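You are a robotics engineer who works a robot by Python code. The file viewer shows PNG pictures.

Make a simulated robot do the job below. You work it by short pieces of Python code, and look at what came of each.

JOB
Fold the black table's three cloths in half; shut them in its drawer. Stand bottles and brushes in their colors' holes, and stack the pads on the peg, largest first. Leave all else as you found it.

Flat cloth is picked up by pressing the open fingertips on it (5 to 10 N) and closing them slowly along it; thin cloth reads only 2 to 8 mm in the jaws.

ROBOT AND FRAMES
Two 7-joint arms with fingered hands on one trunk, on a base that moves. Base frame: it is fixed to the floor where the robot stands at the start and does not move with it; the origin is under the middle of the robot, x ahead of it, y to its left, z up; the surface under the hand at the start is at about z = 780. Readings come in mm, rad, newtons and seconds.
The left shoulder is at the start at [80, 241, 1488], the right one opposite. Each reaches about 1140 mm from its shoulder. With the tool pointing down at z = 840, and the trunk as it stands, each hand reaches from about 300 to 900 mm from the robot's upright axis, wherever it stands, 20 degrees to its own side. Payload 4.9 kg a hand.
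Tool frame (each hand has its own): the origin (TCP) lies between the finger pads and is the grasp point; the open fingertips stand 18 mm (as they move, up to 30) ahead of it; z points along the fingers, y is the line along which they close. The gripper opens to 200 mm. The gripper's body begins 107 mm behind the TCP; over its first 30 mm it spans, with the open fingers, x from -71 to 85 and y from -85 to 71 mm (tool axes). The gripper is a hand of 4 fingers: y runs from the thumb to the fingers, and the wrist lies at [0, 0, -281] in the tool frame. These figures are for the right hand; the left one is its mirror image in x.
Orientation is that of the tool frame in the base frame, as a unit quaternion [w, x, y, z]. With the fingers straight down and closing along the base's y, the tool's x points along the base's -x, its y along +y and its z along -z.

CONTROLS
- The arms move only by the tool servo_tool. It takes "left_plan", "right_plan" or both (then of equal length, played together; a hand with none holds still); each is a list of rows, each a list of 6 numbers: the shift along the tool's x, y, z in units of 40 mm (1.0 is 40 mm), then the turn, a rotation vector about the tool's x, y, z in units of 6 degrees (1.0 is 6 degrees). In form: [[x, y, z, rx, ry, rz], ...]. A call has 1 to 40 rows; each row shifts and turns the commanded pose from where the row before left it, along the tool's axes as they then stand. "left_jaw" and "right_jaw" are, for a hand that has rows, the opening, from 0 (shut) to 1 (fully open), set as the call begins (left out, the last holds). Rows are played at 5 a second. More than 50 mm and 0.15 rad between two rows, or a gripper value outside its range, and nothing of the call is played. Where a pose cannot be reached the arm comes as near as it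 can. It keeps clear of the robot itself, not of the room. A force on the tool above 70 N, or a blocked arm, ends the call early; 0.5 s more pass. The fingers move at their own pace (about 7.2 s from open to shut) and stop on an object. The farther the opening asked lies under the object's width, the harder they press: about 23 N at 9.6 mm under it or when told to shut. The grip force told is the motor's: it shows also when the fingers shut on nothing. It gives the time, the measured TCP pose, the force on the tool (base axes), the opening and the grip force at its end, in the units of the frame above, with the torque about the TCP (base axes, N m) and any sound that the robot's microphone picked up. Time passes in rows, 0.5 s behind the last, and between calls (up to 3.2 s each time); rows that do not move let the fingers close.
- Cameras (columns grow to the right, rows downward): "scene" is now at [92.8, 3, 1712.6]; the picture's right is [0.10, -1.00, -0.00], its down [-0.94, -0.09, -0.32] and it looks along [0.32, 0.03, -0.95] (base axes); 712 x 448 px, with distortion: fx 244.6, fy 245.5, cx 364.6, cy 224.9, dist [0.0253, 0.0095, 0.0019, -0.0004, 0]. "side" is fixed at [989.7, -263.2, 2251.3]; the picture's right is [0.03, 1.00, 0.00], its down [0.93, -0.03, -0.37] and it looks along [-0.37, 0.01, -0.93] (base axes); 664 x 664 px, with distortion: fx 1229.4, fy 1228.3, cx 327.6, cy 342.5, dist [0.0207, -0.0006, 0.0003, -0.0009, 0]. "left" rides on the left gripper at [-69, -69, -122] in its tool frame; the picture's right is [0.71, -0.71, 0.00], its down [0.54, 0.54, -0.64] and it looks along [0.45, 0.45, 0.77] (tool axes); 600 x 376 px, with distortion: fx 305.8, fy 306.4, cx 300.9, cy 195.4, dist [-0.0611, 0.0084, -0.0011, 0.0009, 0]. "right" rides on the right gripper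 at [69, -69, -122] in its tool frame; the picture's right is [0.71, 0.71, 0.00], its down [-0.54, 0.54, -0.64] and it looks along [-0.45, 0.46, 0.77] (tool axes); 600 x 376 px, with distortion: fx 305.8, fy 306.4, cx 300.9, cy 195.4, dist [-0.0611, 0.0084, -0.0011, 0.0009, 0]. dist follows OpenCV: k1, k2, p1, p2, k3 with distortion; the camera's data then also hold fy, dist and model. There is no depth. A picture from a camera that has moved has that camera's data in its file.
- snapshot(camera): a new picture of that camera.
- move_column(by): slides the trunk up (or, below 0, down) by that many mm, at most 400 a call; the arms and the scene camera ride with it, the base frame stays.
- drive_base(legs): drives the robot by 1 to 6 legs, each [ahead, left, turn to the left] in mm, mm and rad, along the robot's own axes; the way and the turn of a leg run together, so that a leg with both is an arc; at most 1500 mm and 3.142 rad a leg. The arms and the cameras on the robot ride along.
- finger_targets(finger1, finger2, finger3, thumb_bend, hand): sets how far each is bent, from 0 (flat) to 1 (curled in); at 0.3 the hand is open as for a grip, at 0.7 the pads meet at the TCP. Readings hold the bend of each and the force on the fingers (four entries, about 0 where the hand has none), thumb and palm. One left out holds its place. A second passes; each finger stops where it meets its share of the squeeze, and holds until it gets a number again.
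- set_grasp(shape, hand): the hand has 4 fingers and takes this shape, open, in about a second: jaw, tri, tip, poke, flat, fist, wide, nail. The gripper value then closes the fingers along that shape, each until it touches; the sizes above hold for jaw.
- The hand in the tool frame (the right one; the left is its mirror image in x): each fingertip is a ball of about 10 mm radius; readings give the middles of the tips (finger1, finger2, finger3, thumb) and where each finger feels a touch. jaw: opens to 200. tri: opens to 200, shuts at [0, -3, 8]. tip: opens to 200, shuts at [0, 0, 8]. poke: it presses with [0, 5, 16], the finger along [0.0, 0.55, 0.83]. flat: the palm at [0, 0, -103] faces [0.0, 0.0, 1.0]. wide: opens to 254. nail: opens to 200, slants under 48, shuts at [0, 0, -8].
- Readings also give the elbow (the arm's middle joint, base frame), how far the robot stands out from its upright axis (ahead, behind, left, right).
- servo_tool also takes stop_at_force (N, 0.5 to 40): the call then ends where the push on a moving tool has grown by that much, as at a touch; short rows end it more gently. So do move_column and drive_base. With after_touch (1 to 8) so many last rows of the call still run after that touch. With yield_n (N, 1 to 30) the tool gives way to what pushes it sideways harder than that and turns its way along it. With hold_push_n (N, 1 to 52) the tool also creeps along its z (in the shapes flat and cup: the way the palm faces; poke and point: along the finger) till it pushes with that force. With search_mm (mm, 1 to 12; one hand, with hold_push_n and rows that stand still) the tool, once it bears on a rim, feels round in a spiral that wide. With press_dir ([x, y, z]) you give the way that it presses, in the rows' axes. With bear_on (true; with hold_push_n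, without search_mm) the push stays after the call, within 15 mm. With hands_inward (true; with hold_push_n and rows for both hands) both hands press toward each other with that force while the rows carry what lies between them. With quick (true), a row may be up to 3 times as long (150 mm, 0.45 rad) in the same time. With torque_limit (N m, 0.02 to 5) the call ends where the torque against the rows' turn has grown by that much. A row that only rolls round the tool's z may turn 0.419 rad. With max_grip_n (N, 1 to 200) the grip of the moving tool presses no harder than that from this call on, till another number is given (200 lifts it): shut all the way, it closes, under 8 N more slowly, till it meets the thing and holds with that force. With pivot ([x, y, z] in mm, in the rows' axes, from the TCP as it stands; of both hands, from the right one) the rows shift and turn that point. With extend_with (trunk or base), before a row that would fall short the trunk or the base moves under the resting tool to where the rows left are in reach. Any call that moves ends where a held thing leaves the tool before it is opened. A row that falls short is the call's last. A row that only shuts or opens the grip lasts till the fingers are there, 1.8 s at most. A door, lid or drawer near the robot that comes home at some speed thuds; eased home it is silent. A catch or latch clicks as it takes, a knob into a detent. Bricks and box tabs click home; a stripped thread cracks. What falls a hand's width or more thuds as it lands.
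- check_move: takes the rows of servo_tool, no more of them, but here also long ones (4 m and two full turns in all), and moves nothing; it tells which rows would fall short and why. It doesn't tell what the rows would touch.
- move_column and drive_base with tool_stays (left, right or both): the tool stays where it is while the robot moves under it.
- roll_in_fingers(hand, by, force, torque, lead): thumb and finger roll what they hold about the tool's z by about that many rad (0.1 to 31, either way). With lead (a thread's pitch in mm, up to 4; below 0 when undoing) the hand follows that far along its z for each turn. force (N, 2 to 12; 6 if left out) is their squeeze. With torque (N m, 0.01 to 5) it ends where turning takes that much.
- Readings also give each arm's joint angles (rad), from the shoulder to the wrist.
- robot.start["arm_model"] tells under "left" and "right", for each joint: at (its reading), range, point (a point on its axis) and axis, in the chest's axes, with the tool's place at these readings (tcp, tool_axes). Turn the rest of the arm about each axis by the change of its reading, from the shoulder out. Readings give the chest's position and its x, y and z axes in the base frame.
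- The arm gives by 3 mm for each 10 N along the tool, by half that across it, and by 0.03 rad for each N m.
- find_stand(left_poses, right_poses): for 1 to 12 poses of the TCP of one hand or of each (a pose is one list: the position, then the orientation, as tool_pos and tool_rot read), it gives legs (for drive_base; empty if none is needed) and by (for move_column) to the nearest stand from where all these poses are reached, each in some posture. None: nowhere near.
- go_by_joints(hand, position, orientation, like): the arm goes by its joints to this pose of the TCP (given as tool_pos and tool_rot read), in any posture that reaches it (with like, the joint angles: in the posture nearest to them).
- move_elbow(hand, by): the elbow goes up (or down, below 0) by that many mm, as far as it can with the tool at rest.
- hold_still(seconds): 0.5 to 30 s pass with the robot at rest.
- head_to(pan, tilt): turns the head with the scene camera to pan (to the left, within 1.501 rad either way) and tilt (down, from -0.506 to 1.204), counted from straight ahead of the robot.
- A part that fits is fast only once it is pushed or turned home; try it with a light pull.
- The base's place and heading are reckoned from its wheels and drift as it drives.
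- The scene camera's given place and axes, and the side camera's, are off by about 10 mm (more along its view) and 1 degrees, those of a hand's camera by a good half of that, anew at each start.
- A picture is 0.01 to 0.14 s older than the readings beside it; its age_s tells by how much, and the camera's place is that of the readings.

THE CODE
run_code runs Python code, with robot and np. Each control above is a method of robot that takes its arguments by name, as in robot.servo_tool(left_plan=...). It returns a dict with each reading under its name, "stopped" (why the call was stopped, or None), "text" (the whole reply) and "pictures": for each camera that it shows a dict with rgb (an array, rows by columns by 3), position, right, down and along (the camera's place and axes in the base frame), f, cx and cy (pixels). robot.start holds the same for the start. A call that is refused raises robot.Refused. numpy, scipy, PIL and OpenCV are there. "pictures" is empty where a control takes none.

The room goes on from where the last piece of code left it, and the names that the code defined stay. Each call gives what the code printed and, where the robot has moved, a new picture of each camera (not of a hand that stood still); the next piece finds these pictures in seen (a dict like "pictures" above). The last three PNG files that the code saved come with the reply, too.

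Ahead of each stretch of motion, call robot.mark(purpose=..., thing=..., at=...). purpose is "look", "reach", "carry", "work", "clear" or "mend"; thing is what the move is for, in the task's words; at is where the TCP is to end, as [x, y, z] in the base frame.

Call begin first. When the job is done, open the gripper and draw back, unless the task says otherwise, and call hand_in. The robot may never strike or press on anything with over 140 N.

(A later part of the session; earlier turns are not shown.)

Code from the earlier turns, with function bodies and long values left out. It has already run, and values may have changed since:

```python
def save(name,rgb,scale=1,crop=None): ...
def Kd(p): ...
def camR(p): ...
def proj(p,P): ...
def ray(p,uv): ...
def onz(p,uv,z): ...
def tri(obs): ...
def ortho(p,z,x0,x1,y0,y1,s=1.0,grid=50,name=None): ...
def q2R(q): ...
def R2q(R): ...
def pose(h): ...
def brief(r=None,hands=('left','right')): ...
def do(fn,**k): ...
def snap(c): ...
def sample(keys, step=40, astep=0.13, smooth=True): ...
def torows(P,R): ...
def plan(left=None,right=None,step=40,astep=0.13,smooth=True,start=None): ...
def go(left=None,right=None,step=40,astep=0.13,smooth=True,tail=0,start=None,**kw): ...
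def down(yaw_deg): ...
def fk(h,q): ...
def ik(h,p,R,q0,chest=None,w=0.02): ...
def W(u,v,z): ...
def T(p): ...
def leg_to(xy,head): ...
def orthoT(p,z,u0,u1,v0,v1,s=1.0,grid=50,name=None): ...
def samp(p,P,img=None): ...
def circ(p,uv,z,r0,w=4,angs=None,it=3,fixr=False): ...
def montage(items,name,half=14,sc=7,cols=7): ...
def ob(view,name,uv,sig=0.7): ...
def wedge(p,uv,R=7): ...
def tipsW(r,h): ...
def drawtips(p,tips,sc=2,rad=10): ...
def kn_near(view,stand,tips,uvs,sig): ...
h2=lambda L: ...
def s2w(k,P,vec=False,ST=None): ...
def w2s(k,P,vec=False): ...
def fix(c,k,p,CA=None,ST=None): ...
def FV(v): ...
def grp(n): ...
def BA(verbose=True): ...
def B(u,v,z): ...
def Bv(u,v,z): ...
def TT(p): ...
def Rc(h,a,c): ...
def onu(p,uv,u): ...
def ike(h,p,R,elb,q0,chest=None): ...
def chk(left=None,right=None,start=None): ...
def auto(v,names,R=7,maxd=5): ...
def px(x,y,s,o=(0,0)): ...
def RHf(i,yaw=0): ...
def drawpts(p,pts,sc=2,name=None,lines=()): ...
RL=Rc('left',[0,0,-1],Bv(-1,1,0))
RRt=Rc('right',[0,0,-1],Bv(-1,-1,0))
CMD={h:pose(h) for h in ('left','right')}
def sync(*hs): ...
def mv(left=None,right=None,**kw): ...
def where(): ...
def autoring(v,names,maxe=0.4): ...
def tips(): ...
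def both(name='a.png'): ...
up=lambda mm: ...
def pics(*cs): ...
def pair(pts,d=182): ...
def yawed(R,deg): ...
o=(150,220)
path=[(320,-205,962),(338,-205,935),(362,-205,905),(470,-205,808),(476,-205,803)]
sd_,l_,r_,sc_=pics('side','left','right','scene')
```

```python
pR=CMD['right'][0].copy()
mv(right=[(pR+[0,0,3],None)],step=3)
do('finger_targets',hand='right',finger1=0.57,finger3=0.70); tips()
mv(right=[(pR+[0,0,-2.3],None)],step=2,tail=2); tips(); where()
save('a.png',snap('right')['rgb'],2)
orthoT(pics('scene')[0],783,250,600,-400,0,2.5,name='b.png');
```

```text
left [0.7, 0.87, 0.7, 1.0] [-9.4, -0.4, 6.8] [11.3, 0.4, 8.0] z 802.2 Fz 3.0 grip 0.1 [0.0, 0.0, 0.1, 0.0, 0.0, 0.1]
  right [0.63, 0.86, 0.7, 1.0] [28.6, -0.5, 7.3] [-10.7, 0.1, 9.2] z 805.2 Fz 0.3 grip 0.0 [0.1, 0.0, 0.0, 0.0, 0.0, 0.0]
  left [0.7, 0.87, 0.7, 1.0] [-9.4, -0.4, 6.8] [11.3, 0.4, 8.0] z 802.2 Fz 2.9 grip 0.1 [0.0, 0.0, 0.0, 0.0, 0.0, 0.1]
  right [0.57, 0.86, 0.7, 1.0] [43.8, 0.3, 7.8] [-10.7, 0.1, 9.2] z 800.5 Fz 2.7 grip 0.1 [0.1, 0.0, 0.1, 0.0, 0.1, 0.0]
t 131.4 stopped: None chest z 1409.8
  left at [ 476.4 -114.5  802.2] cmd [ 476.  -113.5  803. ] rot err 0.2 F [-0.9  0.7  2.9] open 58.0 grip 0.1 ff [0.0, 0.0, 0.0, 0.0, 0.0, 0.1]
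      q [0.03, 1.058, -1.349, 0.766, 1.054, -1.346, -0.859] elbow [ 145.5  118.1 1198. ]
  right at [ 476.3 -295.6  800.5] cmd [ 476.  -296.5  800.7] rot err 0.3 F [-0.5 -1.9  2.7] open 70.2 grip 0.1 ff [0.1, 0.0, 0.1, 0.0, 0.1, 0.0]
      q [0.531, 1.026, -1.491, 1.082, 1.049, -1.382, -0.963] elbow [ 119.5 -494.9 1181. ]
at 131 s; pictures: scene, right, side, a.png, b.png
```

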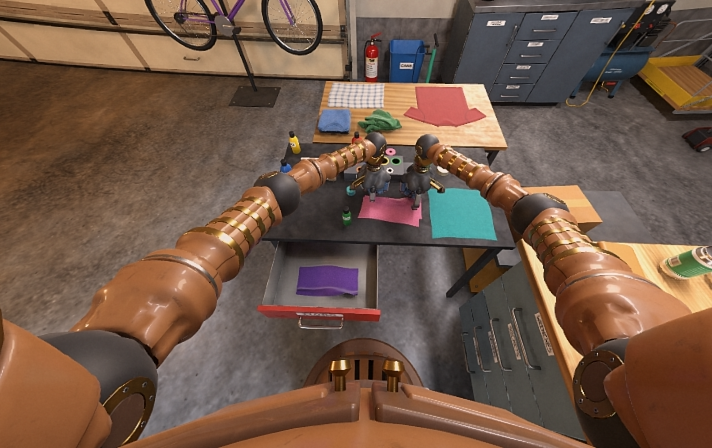

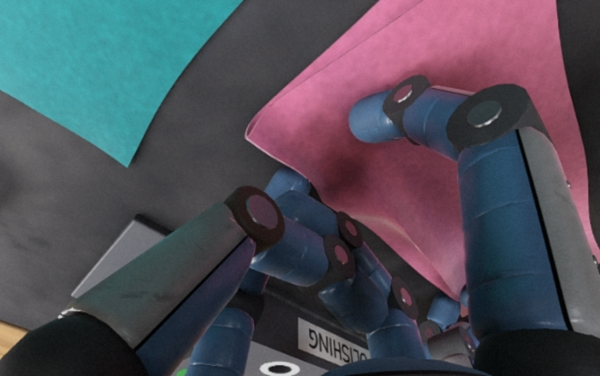

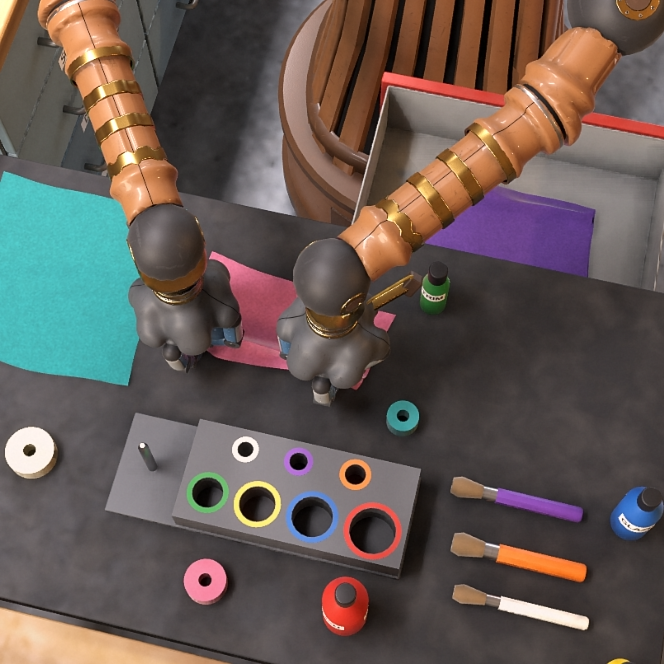

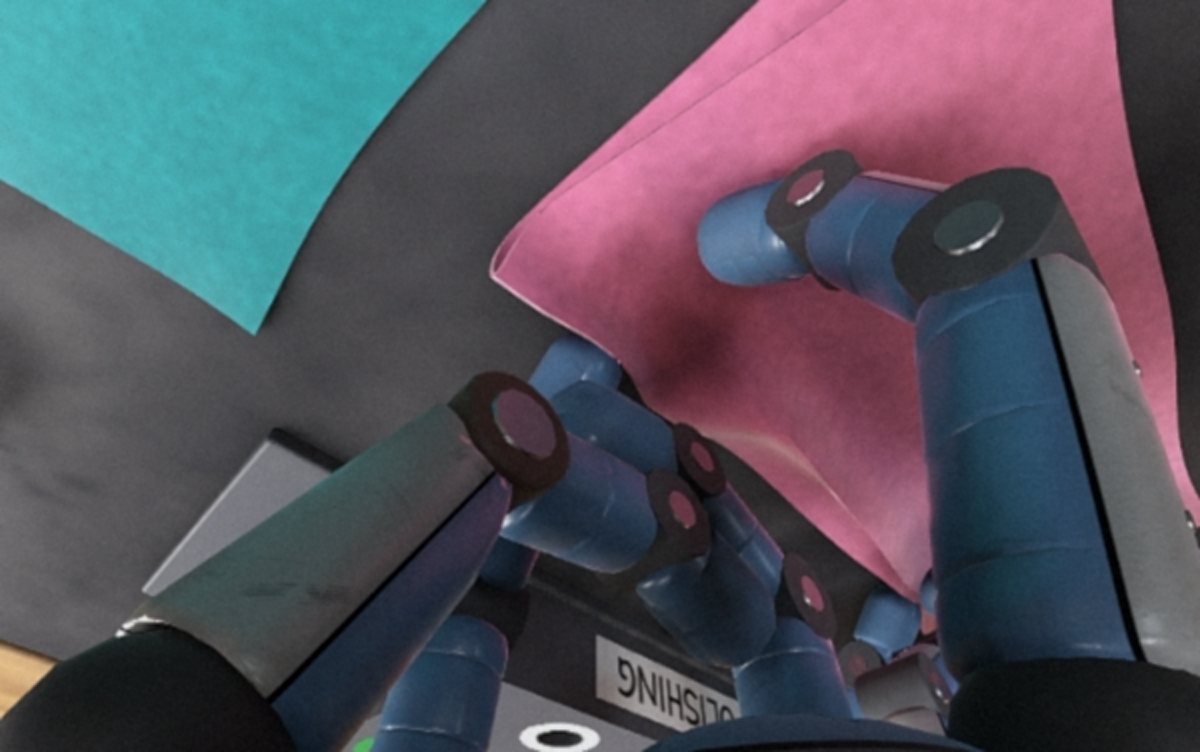

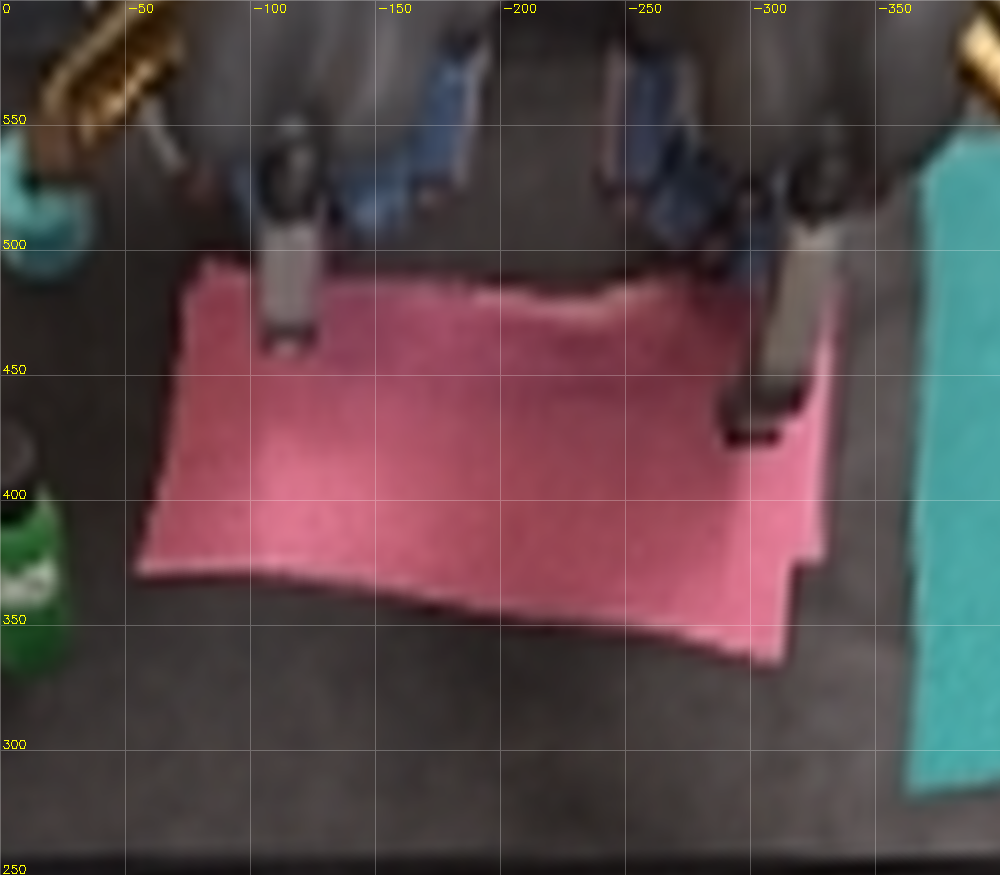

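```python
do('finger_targets',hand='right',finger1=0.65); tips()
save('a.png',snap('right')['rgb'],2)
orthoT(pics('scene')[0],783,250,600,-400,0,2.5,name='b.png');
```

```text
left [0.7, 0.86, 0.7, 1.0] [-9.4, -0.4, 6.8] [11.3, 0.4, 8.0] z 802.1 Fz 3.0 grip 0.1 [0.0, 0.0, 0.1, 0.0, 0.0, 0.0]
  right [0.61, 0.86, 0.7, 1.0] [31.0, 0.5, 10.2] [-10.7, 0.1, 9.2] z 802.4 Fz 7.4 grip 0.0 [0.0, 0.0, 0.0, 0.0, 0.0, 0.0]
at 133 s; pictures: scene, right, side, a.png, b.png
```

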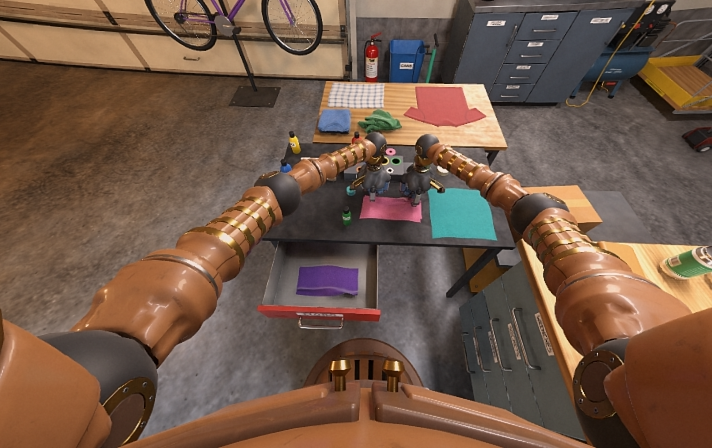

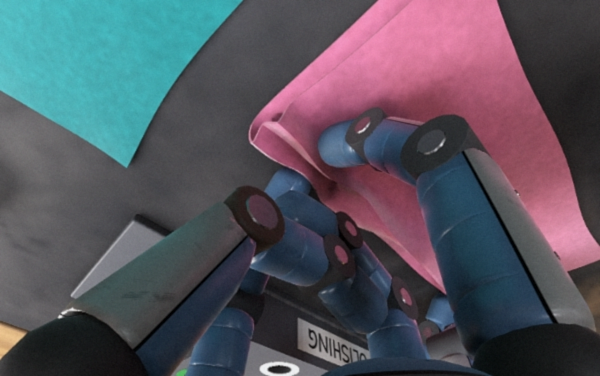

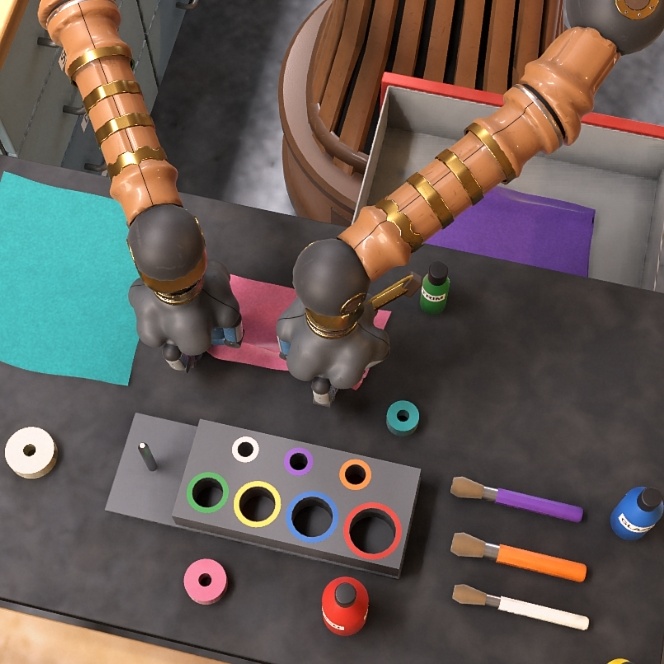

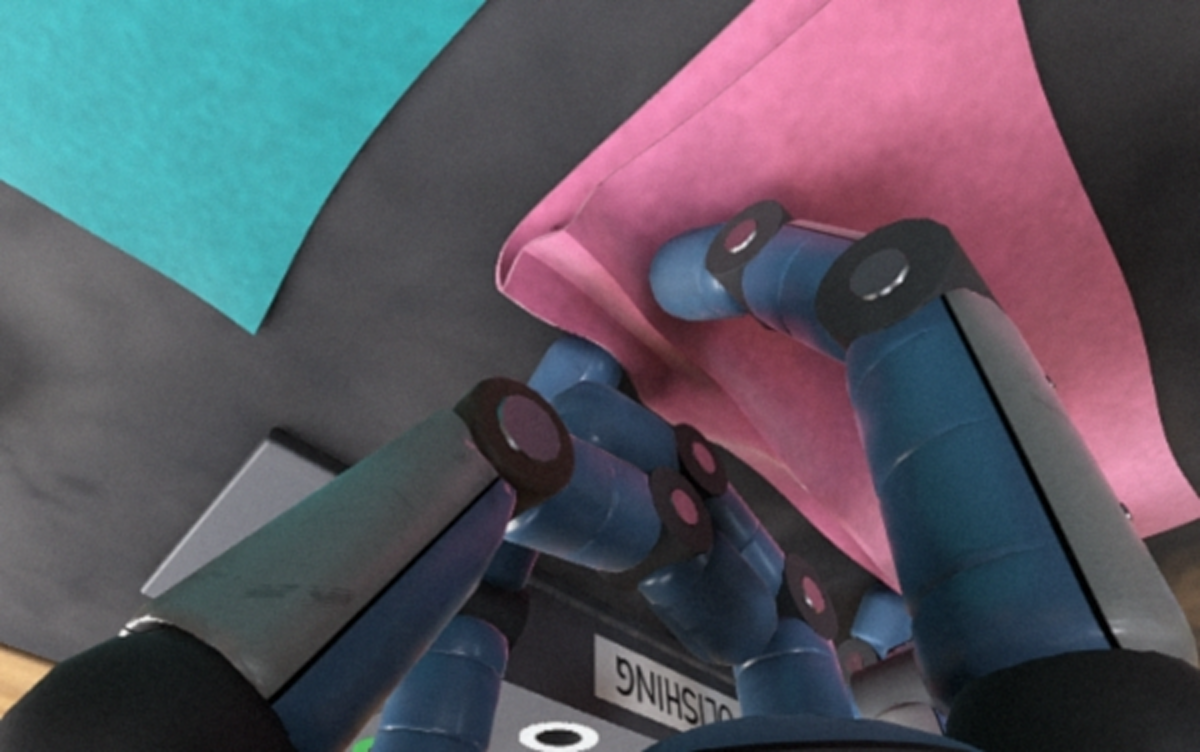

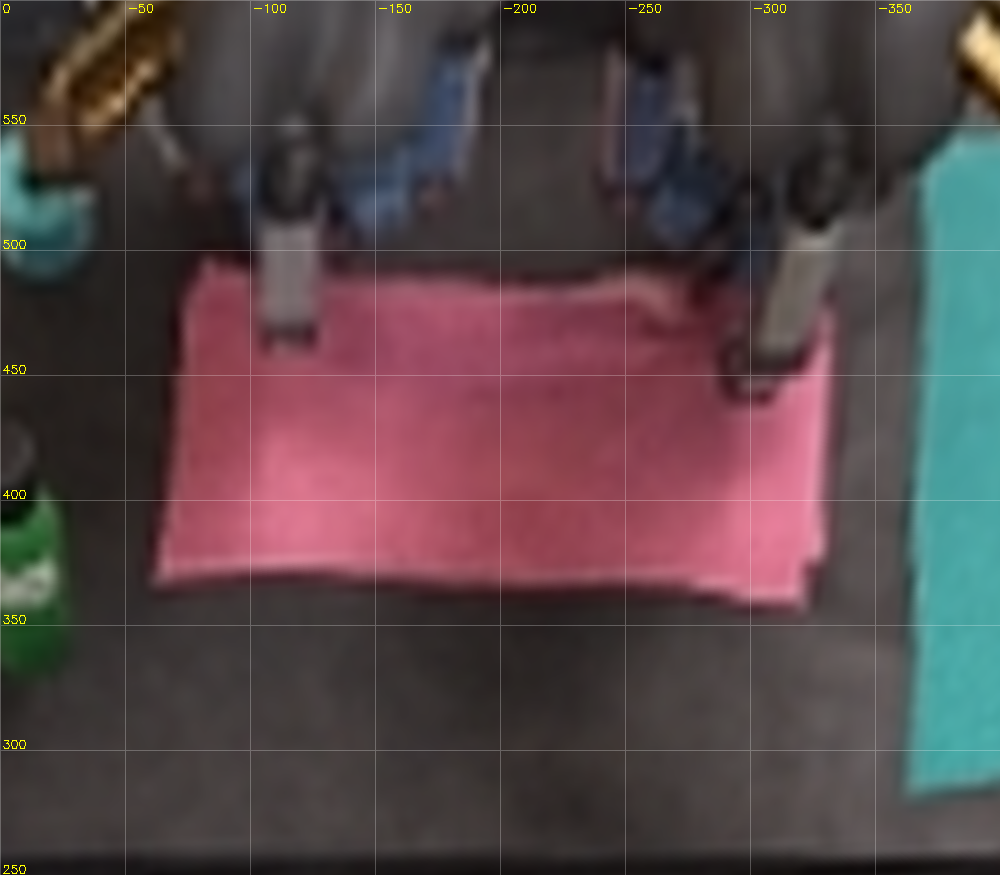

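```python
mv(right=[(pR+[0,0,0],None)],step=1.2,tail=1); tips()
save('a.png',snap('right')['rgb'],2)
orthoT(pics('scene')[0],783,250,600,-400,0,2.5,name='b.png');
```

```text
left [0.7, 0.86, 0.69, 1.0] [-9.4, -0.4, 6.8] [11.3, 0.4, 8.0] z 802.1 Fz 2.7 grip 0.0 [0.1, 0.0, 0.1, 0.0, 0.1, 0.1]
  right [0.65, 0.86, 0.7, 1.0] [22.4, -0.2, 8.0] [-10.7, 0.1, 9.2] z 802.4 Fz 2.0 grip 0.1 [0.0, 0.1, 0.0, 0.1, 0.0, 0.0]
at 135 s; pictures: scene, side, a.png, b.png
```

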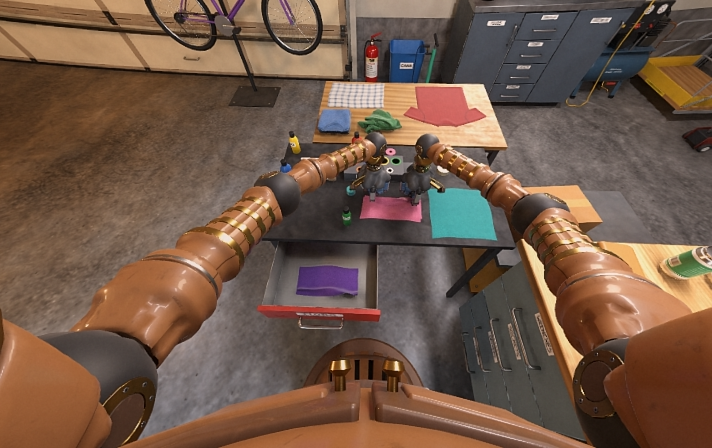

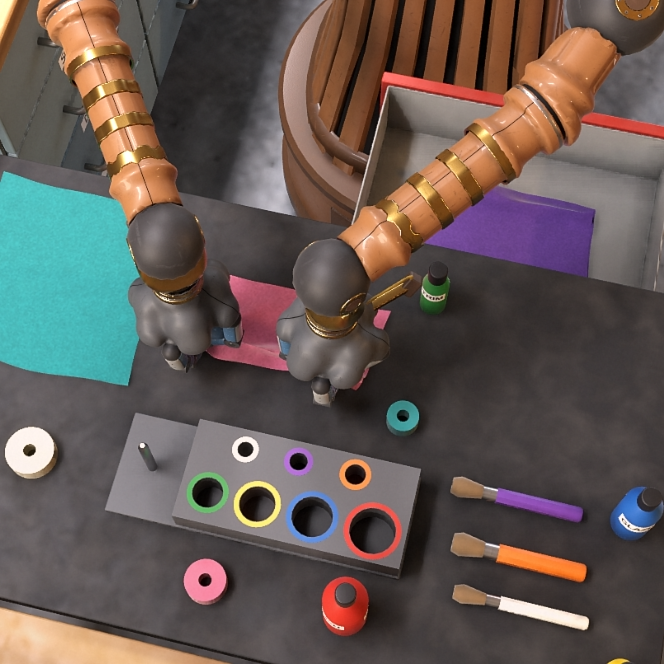

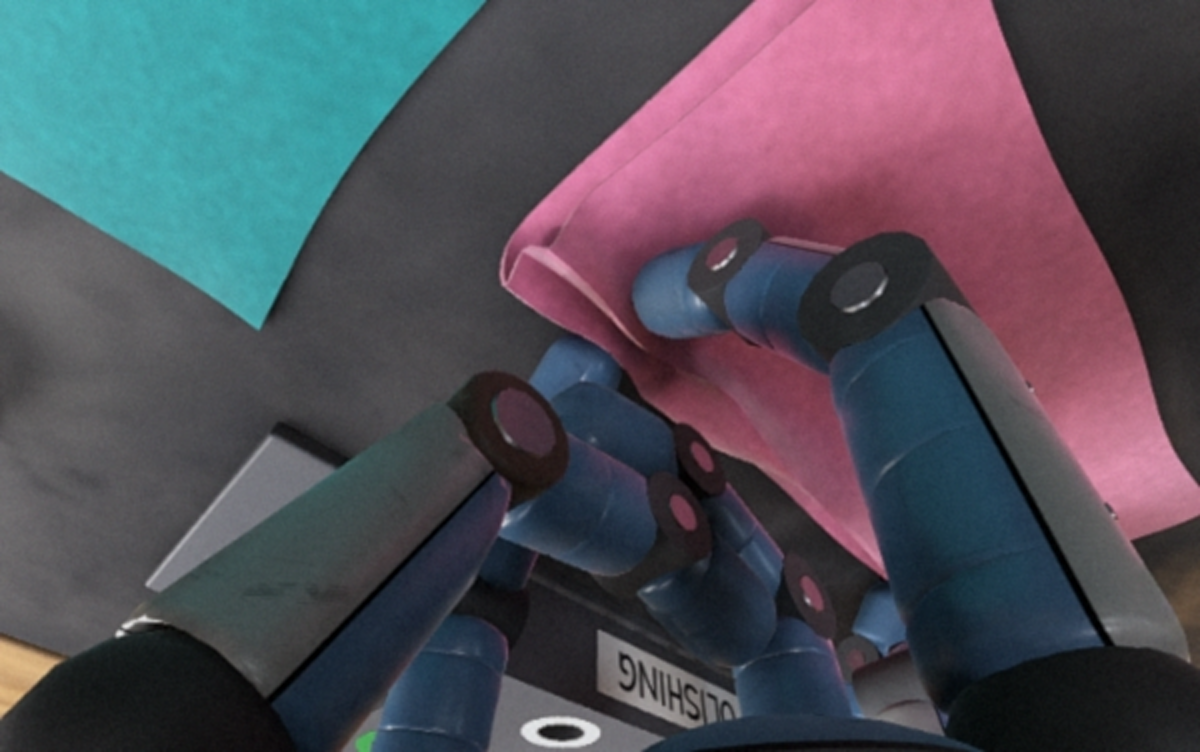

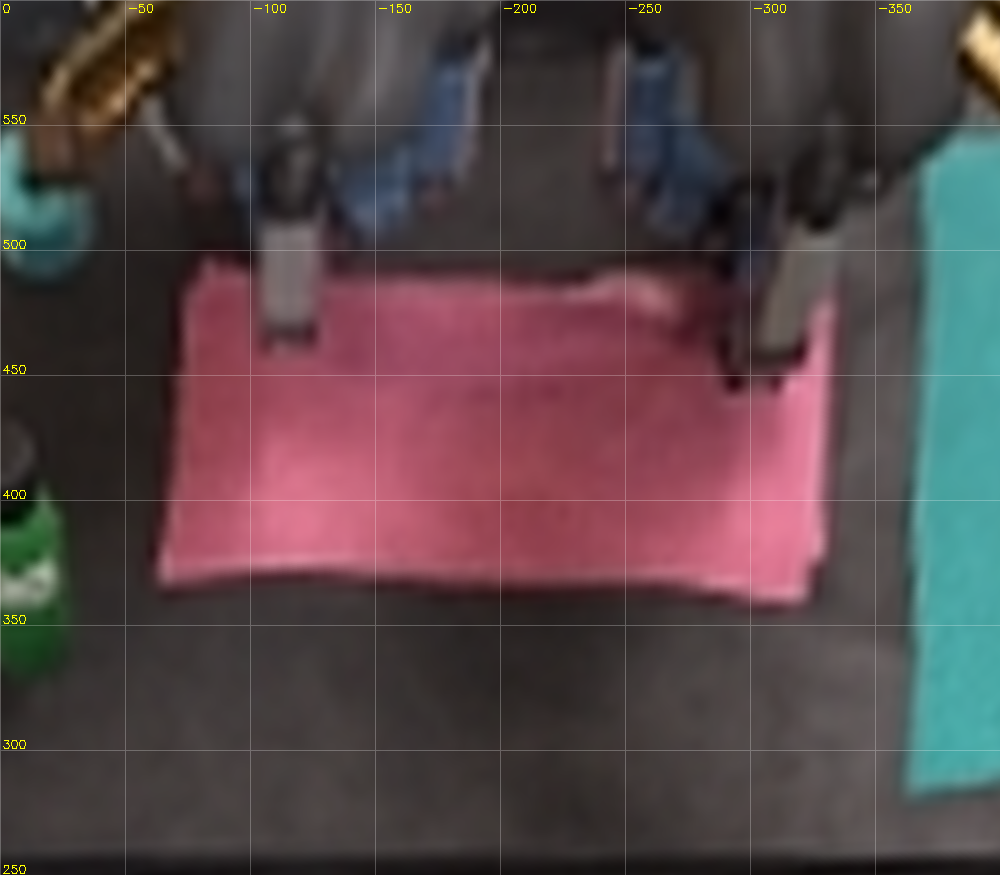

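```python
mv(right=[(pR+[0,0,-2.2],None)],step=2.5)
do('finger_targets',hand='right',finger1=0.725,finger3=0.715); tips()
save('a.png',snap('right')['rgb'],2)
orthoT(pics('scene')[0],783,250,600,-400,0,2.5,name='b.png');
```

```text
left [0.7, 0.86, 0.69, 1.0] [-9.4, -0.4, 6.8] [11.3, 0.4, 8.0] z 802.2 Fz 2.7 grip 0.1 [0.0, 0.0, 0.1, 0.1, 0.0, 0.1]
  right [0.7, 0.86, 0.7, 1.0] [11.2, 0.4, 8.8] [-9.3, -0.1, 7.9] z 800.4 Fz 2.7 grip 0.1 [0.0, 0.0, 0.1, 0.0, 0.0, 0.1]
at 137 s; pictures: scene, side, a.png, b.png
```

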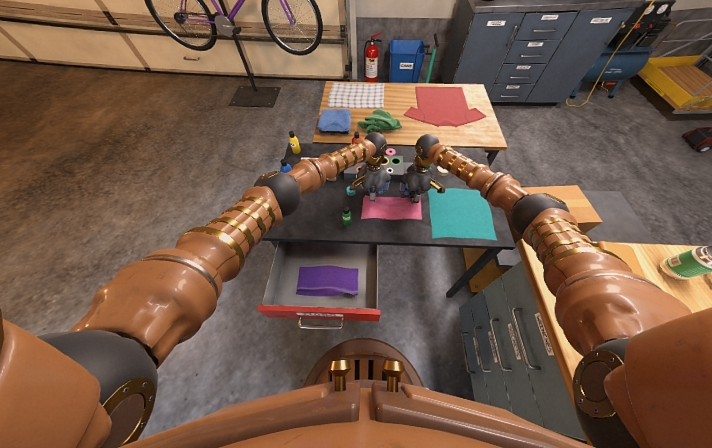

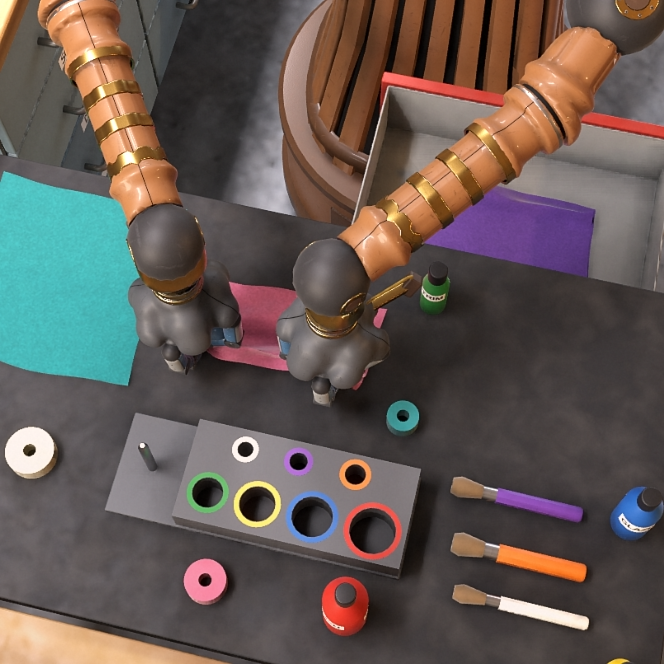

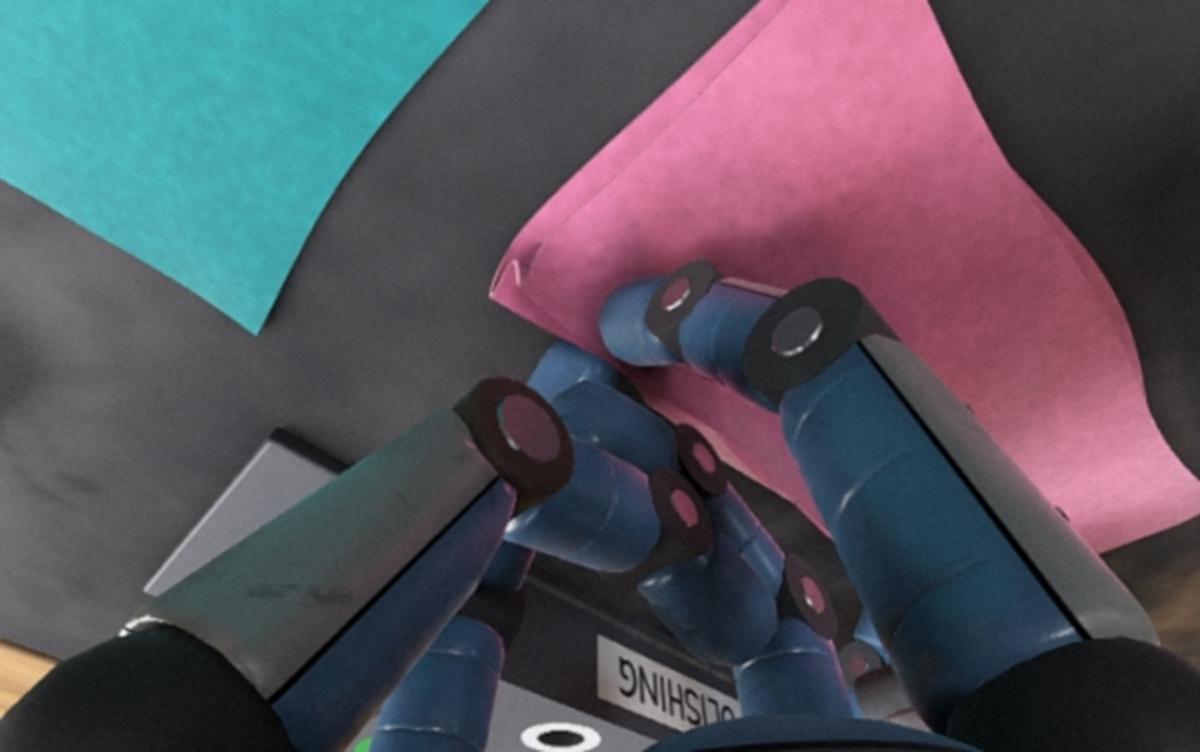

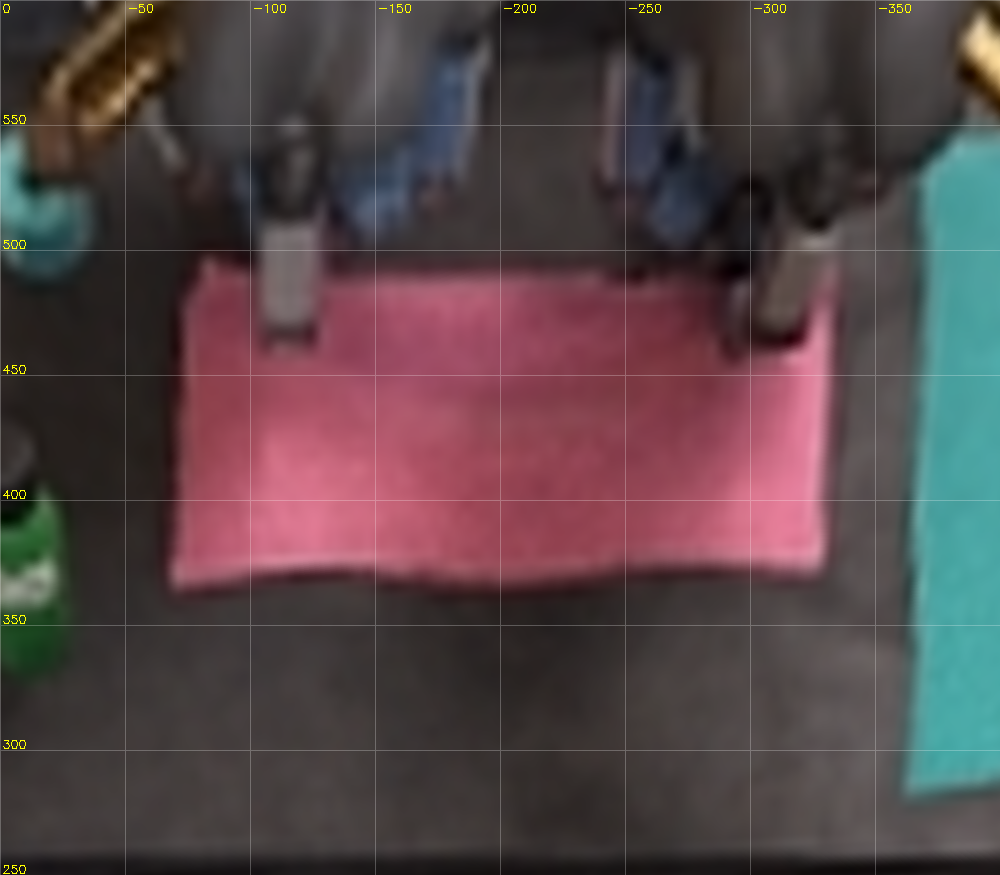

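```python
robot.mark(purpose="carry",thing="pink cloth",at=B(170,149,675).tolist())
do('finger_targets',hand='right',finger1=0.728,finger3=0.728)
mv(**pair([(474,-205,815),(420,-205,900),(380,-205,955)],183),step=[5,14,16]); where(); tips()
sd_,l_,r_,sc_=pics('side','left','right','scene')
save('a.png',sc_['rgb'],10,(335,160,445,240))
save('b.png',sd_['rgb'],5,(150,190,430,370))
```

```text
t 141.6 stopped: None chest z 1408.2
  left at [ 380.3 -113.2  953.7] cmd [ 380.  -113.5  955. ] rot err 0.2 F [ 0.9  0.8 -0.6] open 58.0 grip 0.1 ff [0.0, 0.1, 0.1, 0.0, 0.1, 0.1]
      q [0.309, 1.091, -1.384, 1.473, 1.066, -1.688, -0.508] elbow [ 140.9  228.8 1209. ]
  right at [ 380.2 -296.8  954.1] cmd [ 380.  -296.5  955. ] rot err 0.3 F [-0.8 -0.6  0.2] open 58.3 grip 0.2 ff [0.0, 0.1, 0.1, 0.0, 0.1, 0.0]
      q [0.785, 1.1, -1.494, 1.684, 1.103, -1.682, -0.689] elbow [  81.5 -590.4 1208. ]
  left [0.7, 0.86, 0.7, 1.0] [-9.4, -0.4, 6.8] [9.1, 0.5, 8.2] z 953.7 Fz -0.6 grip 0.1 [0.0, 0.1, 0.1, 0.0, 0.1, 0.1]
  right [0.7, 0.86, 0.7, 1.0] [9.3, 0.5, 8.5] [-9.8, 0.2, 8.3] z 954.1 Fz 0.2 grip 0.2 [0.0, 0.1, 0.1, 0.0, 0.1, 0.0]
at 143 s; pictures: scene, right, left, side, a.png, b.png
```

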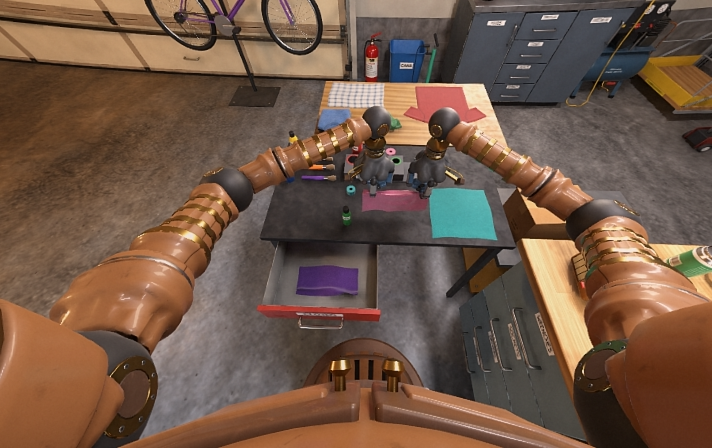

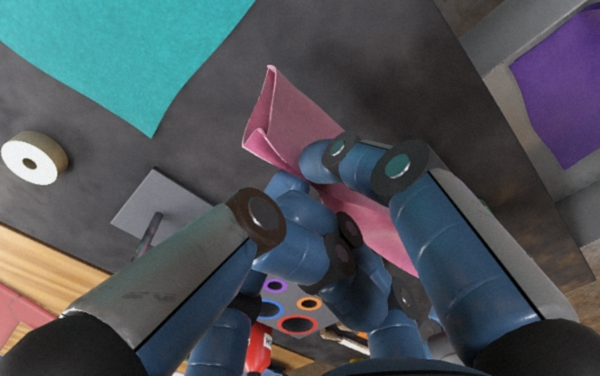

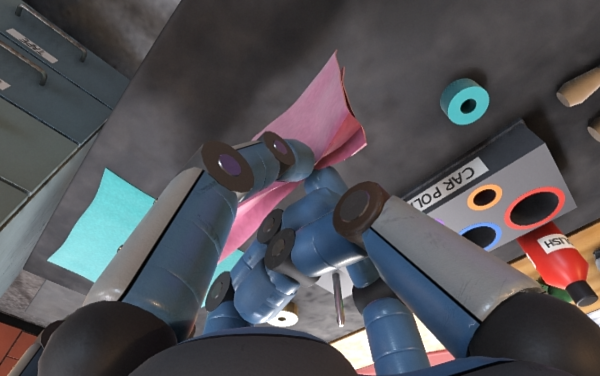

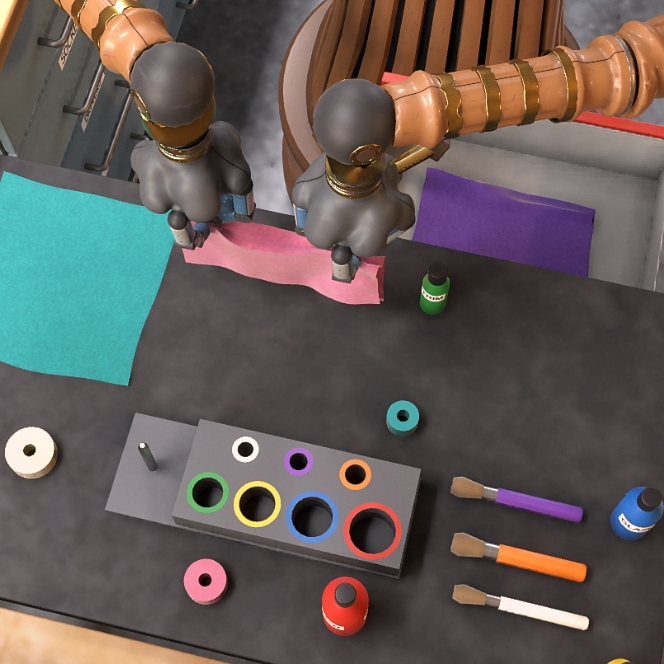

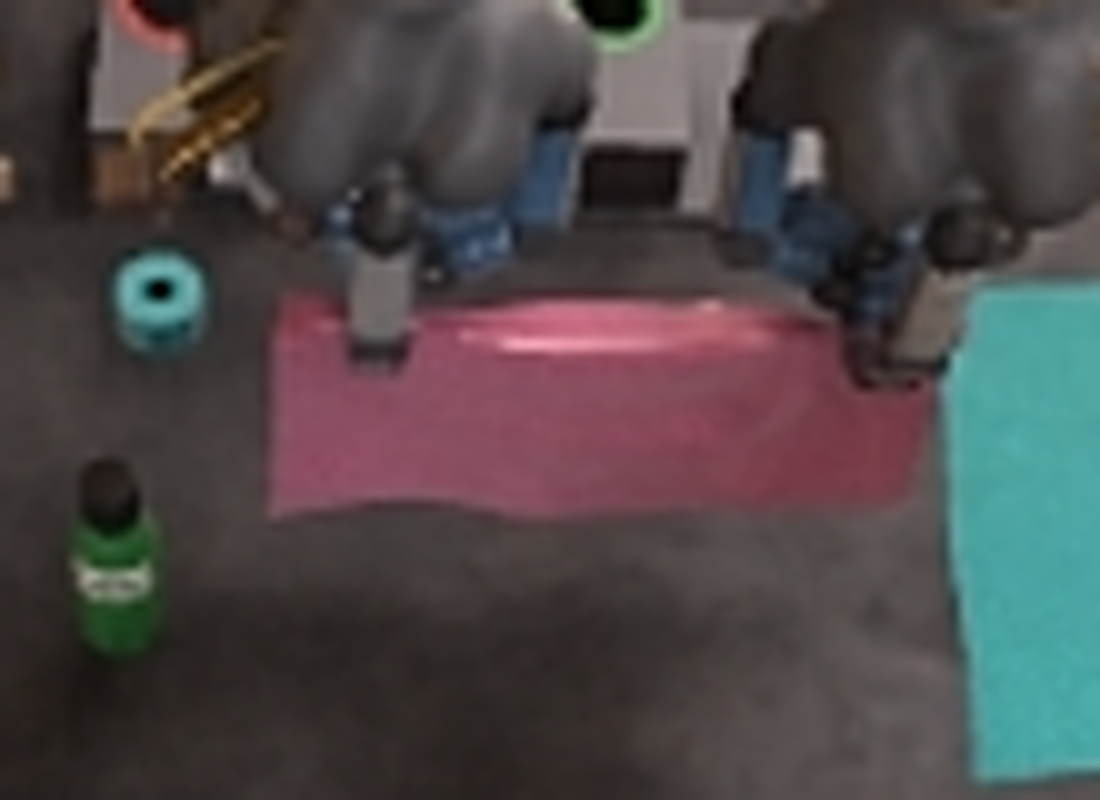

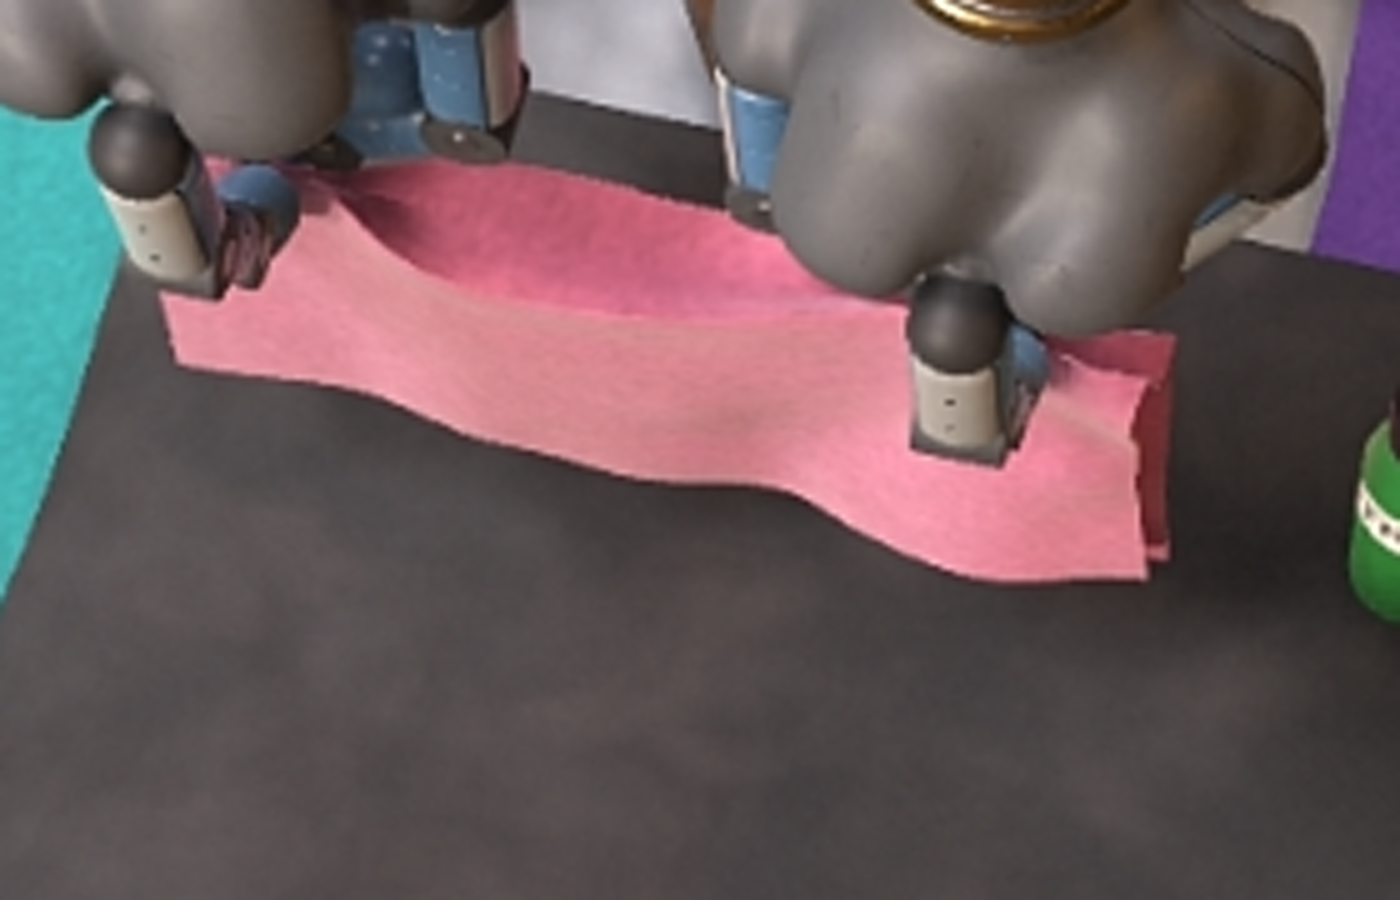

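```python
path=[(250,-185,950),(120,20,900),(62,58,830),(60,58,798),(78,58,772),(168,58,679),(174,58,669)]
print(chk(**pair(path,183)).split('\n')[0])
mv(**pair(path,183),step=[24,26,22,14,13,13,7]); where(); tips()
both()
```

```text
every row is in reach
t 151.5 stopped: None chest z 1408.6
  left at [174.3 148.5 667.7] cmd [174.  149.5 669. ] rot err 0.2 F [0.5 1.4 0.1] open 57.7 grip 0.1 ff [0.0, 0.1, 0.0, 0.0, 0.0, 0.0]
      q [1.166, 0.866, -2.128, 1.726, 0.74, -1.267, -0.693] elbow [ -97.   425.7 1102. ]
  right at [172.7 -34.  667.8] cmd [174.  -33.5 669. ] rot err 0.4 F [ 0.5  1.1 -0.4] open 58.3 grip 0.0 ff [0.0, 0.0, 0.1, 0.1, 0.1, 0.1]
      q [0.382, 0.764, -1.843, 1.496, 0.752, -1.332, -0.215] elbow [  59.8 -413.9 1078. ]
  left [0.7, 0.86, 0.7, 1.0] [-9.4, -0.4, 6.8] [9.1, 0.5, 8.2] z 667.7 Fz 0.1 grip 0.1 [0.0, 0.1, 0.0, 0.0, 0.0, 0.0]
  right [0.7, 0.87, 0.7, 1.0] [9.3, 0.5, 8.5] [-9.8, 0.2, 8.3] z 667.8 Fz -0.4 grip 0.0 [0.0, 0.0, 0.1, 0.1, 0.1, 0.1]
at 152 s; pictures: scene, right, left, side, a.png
```

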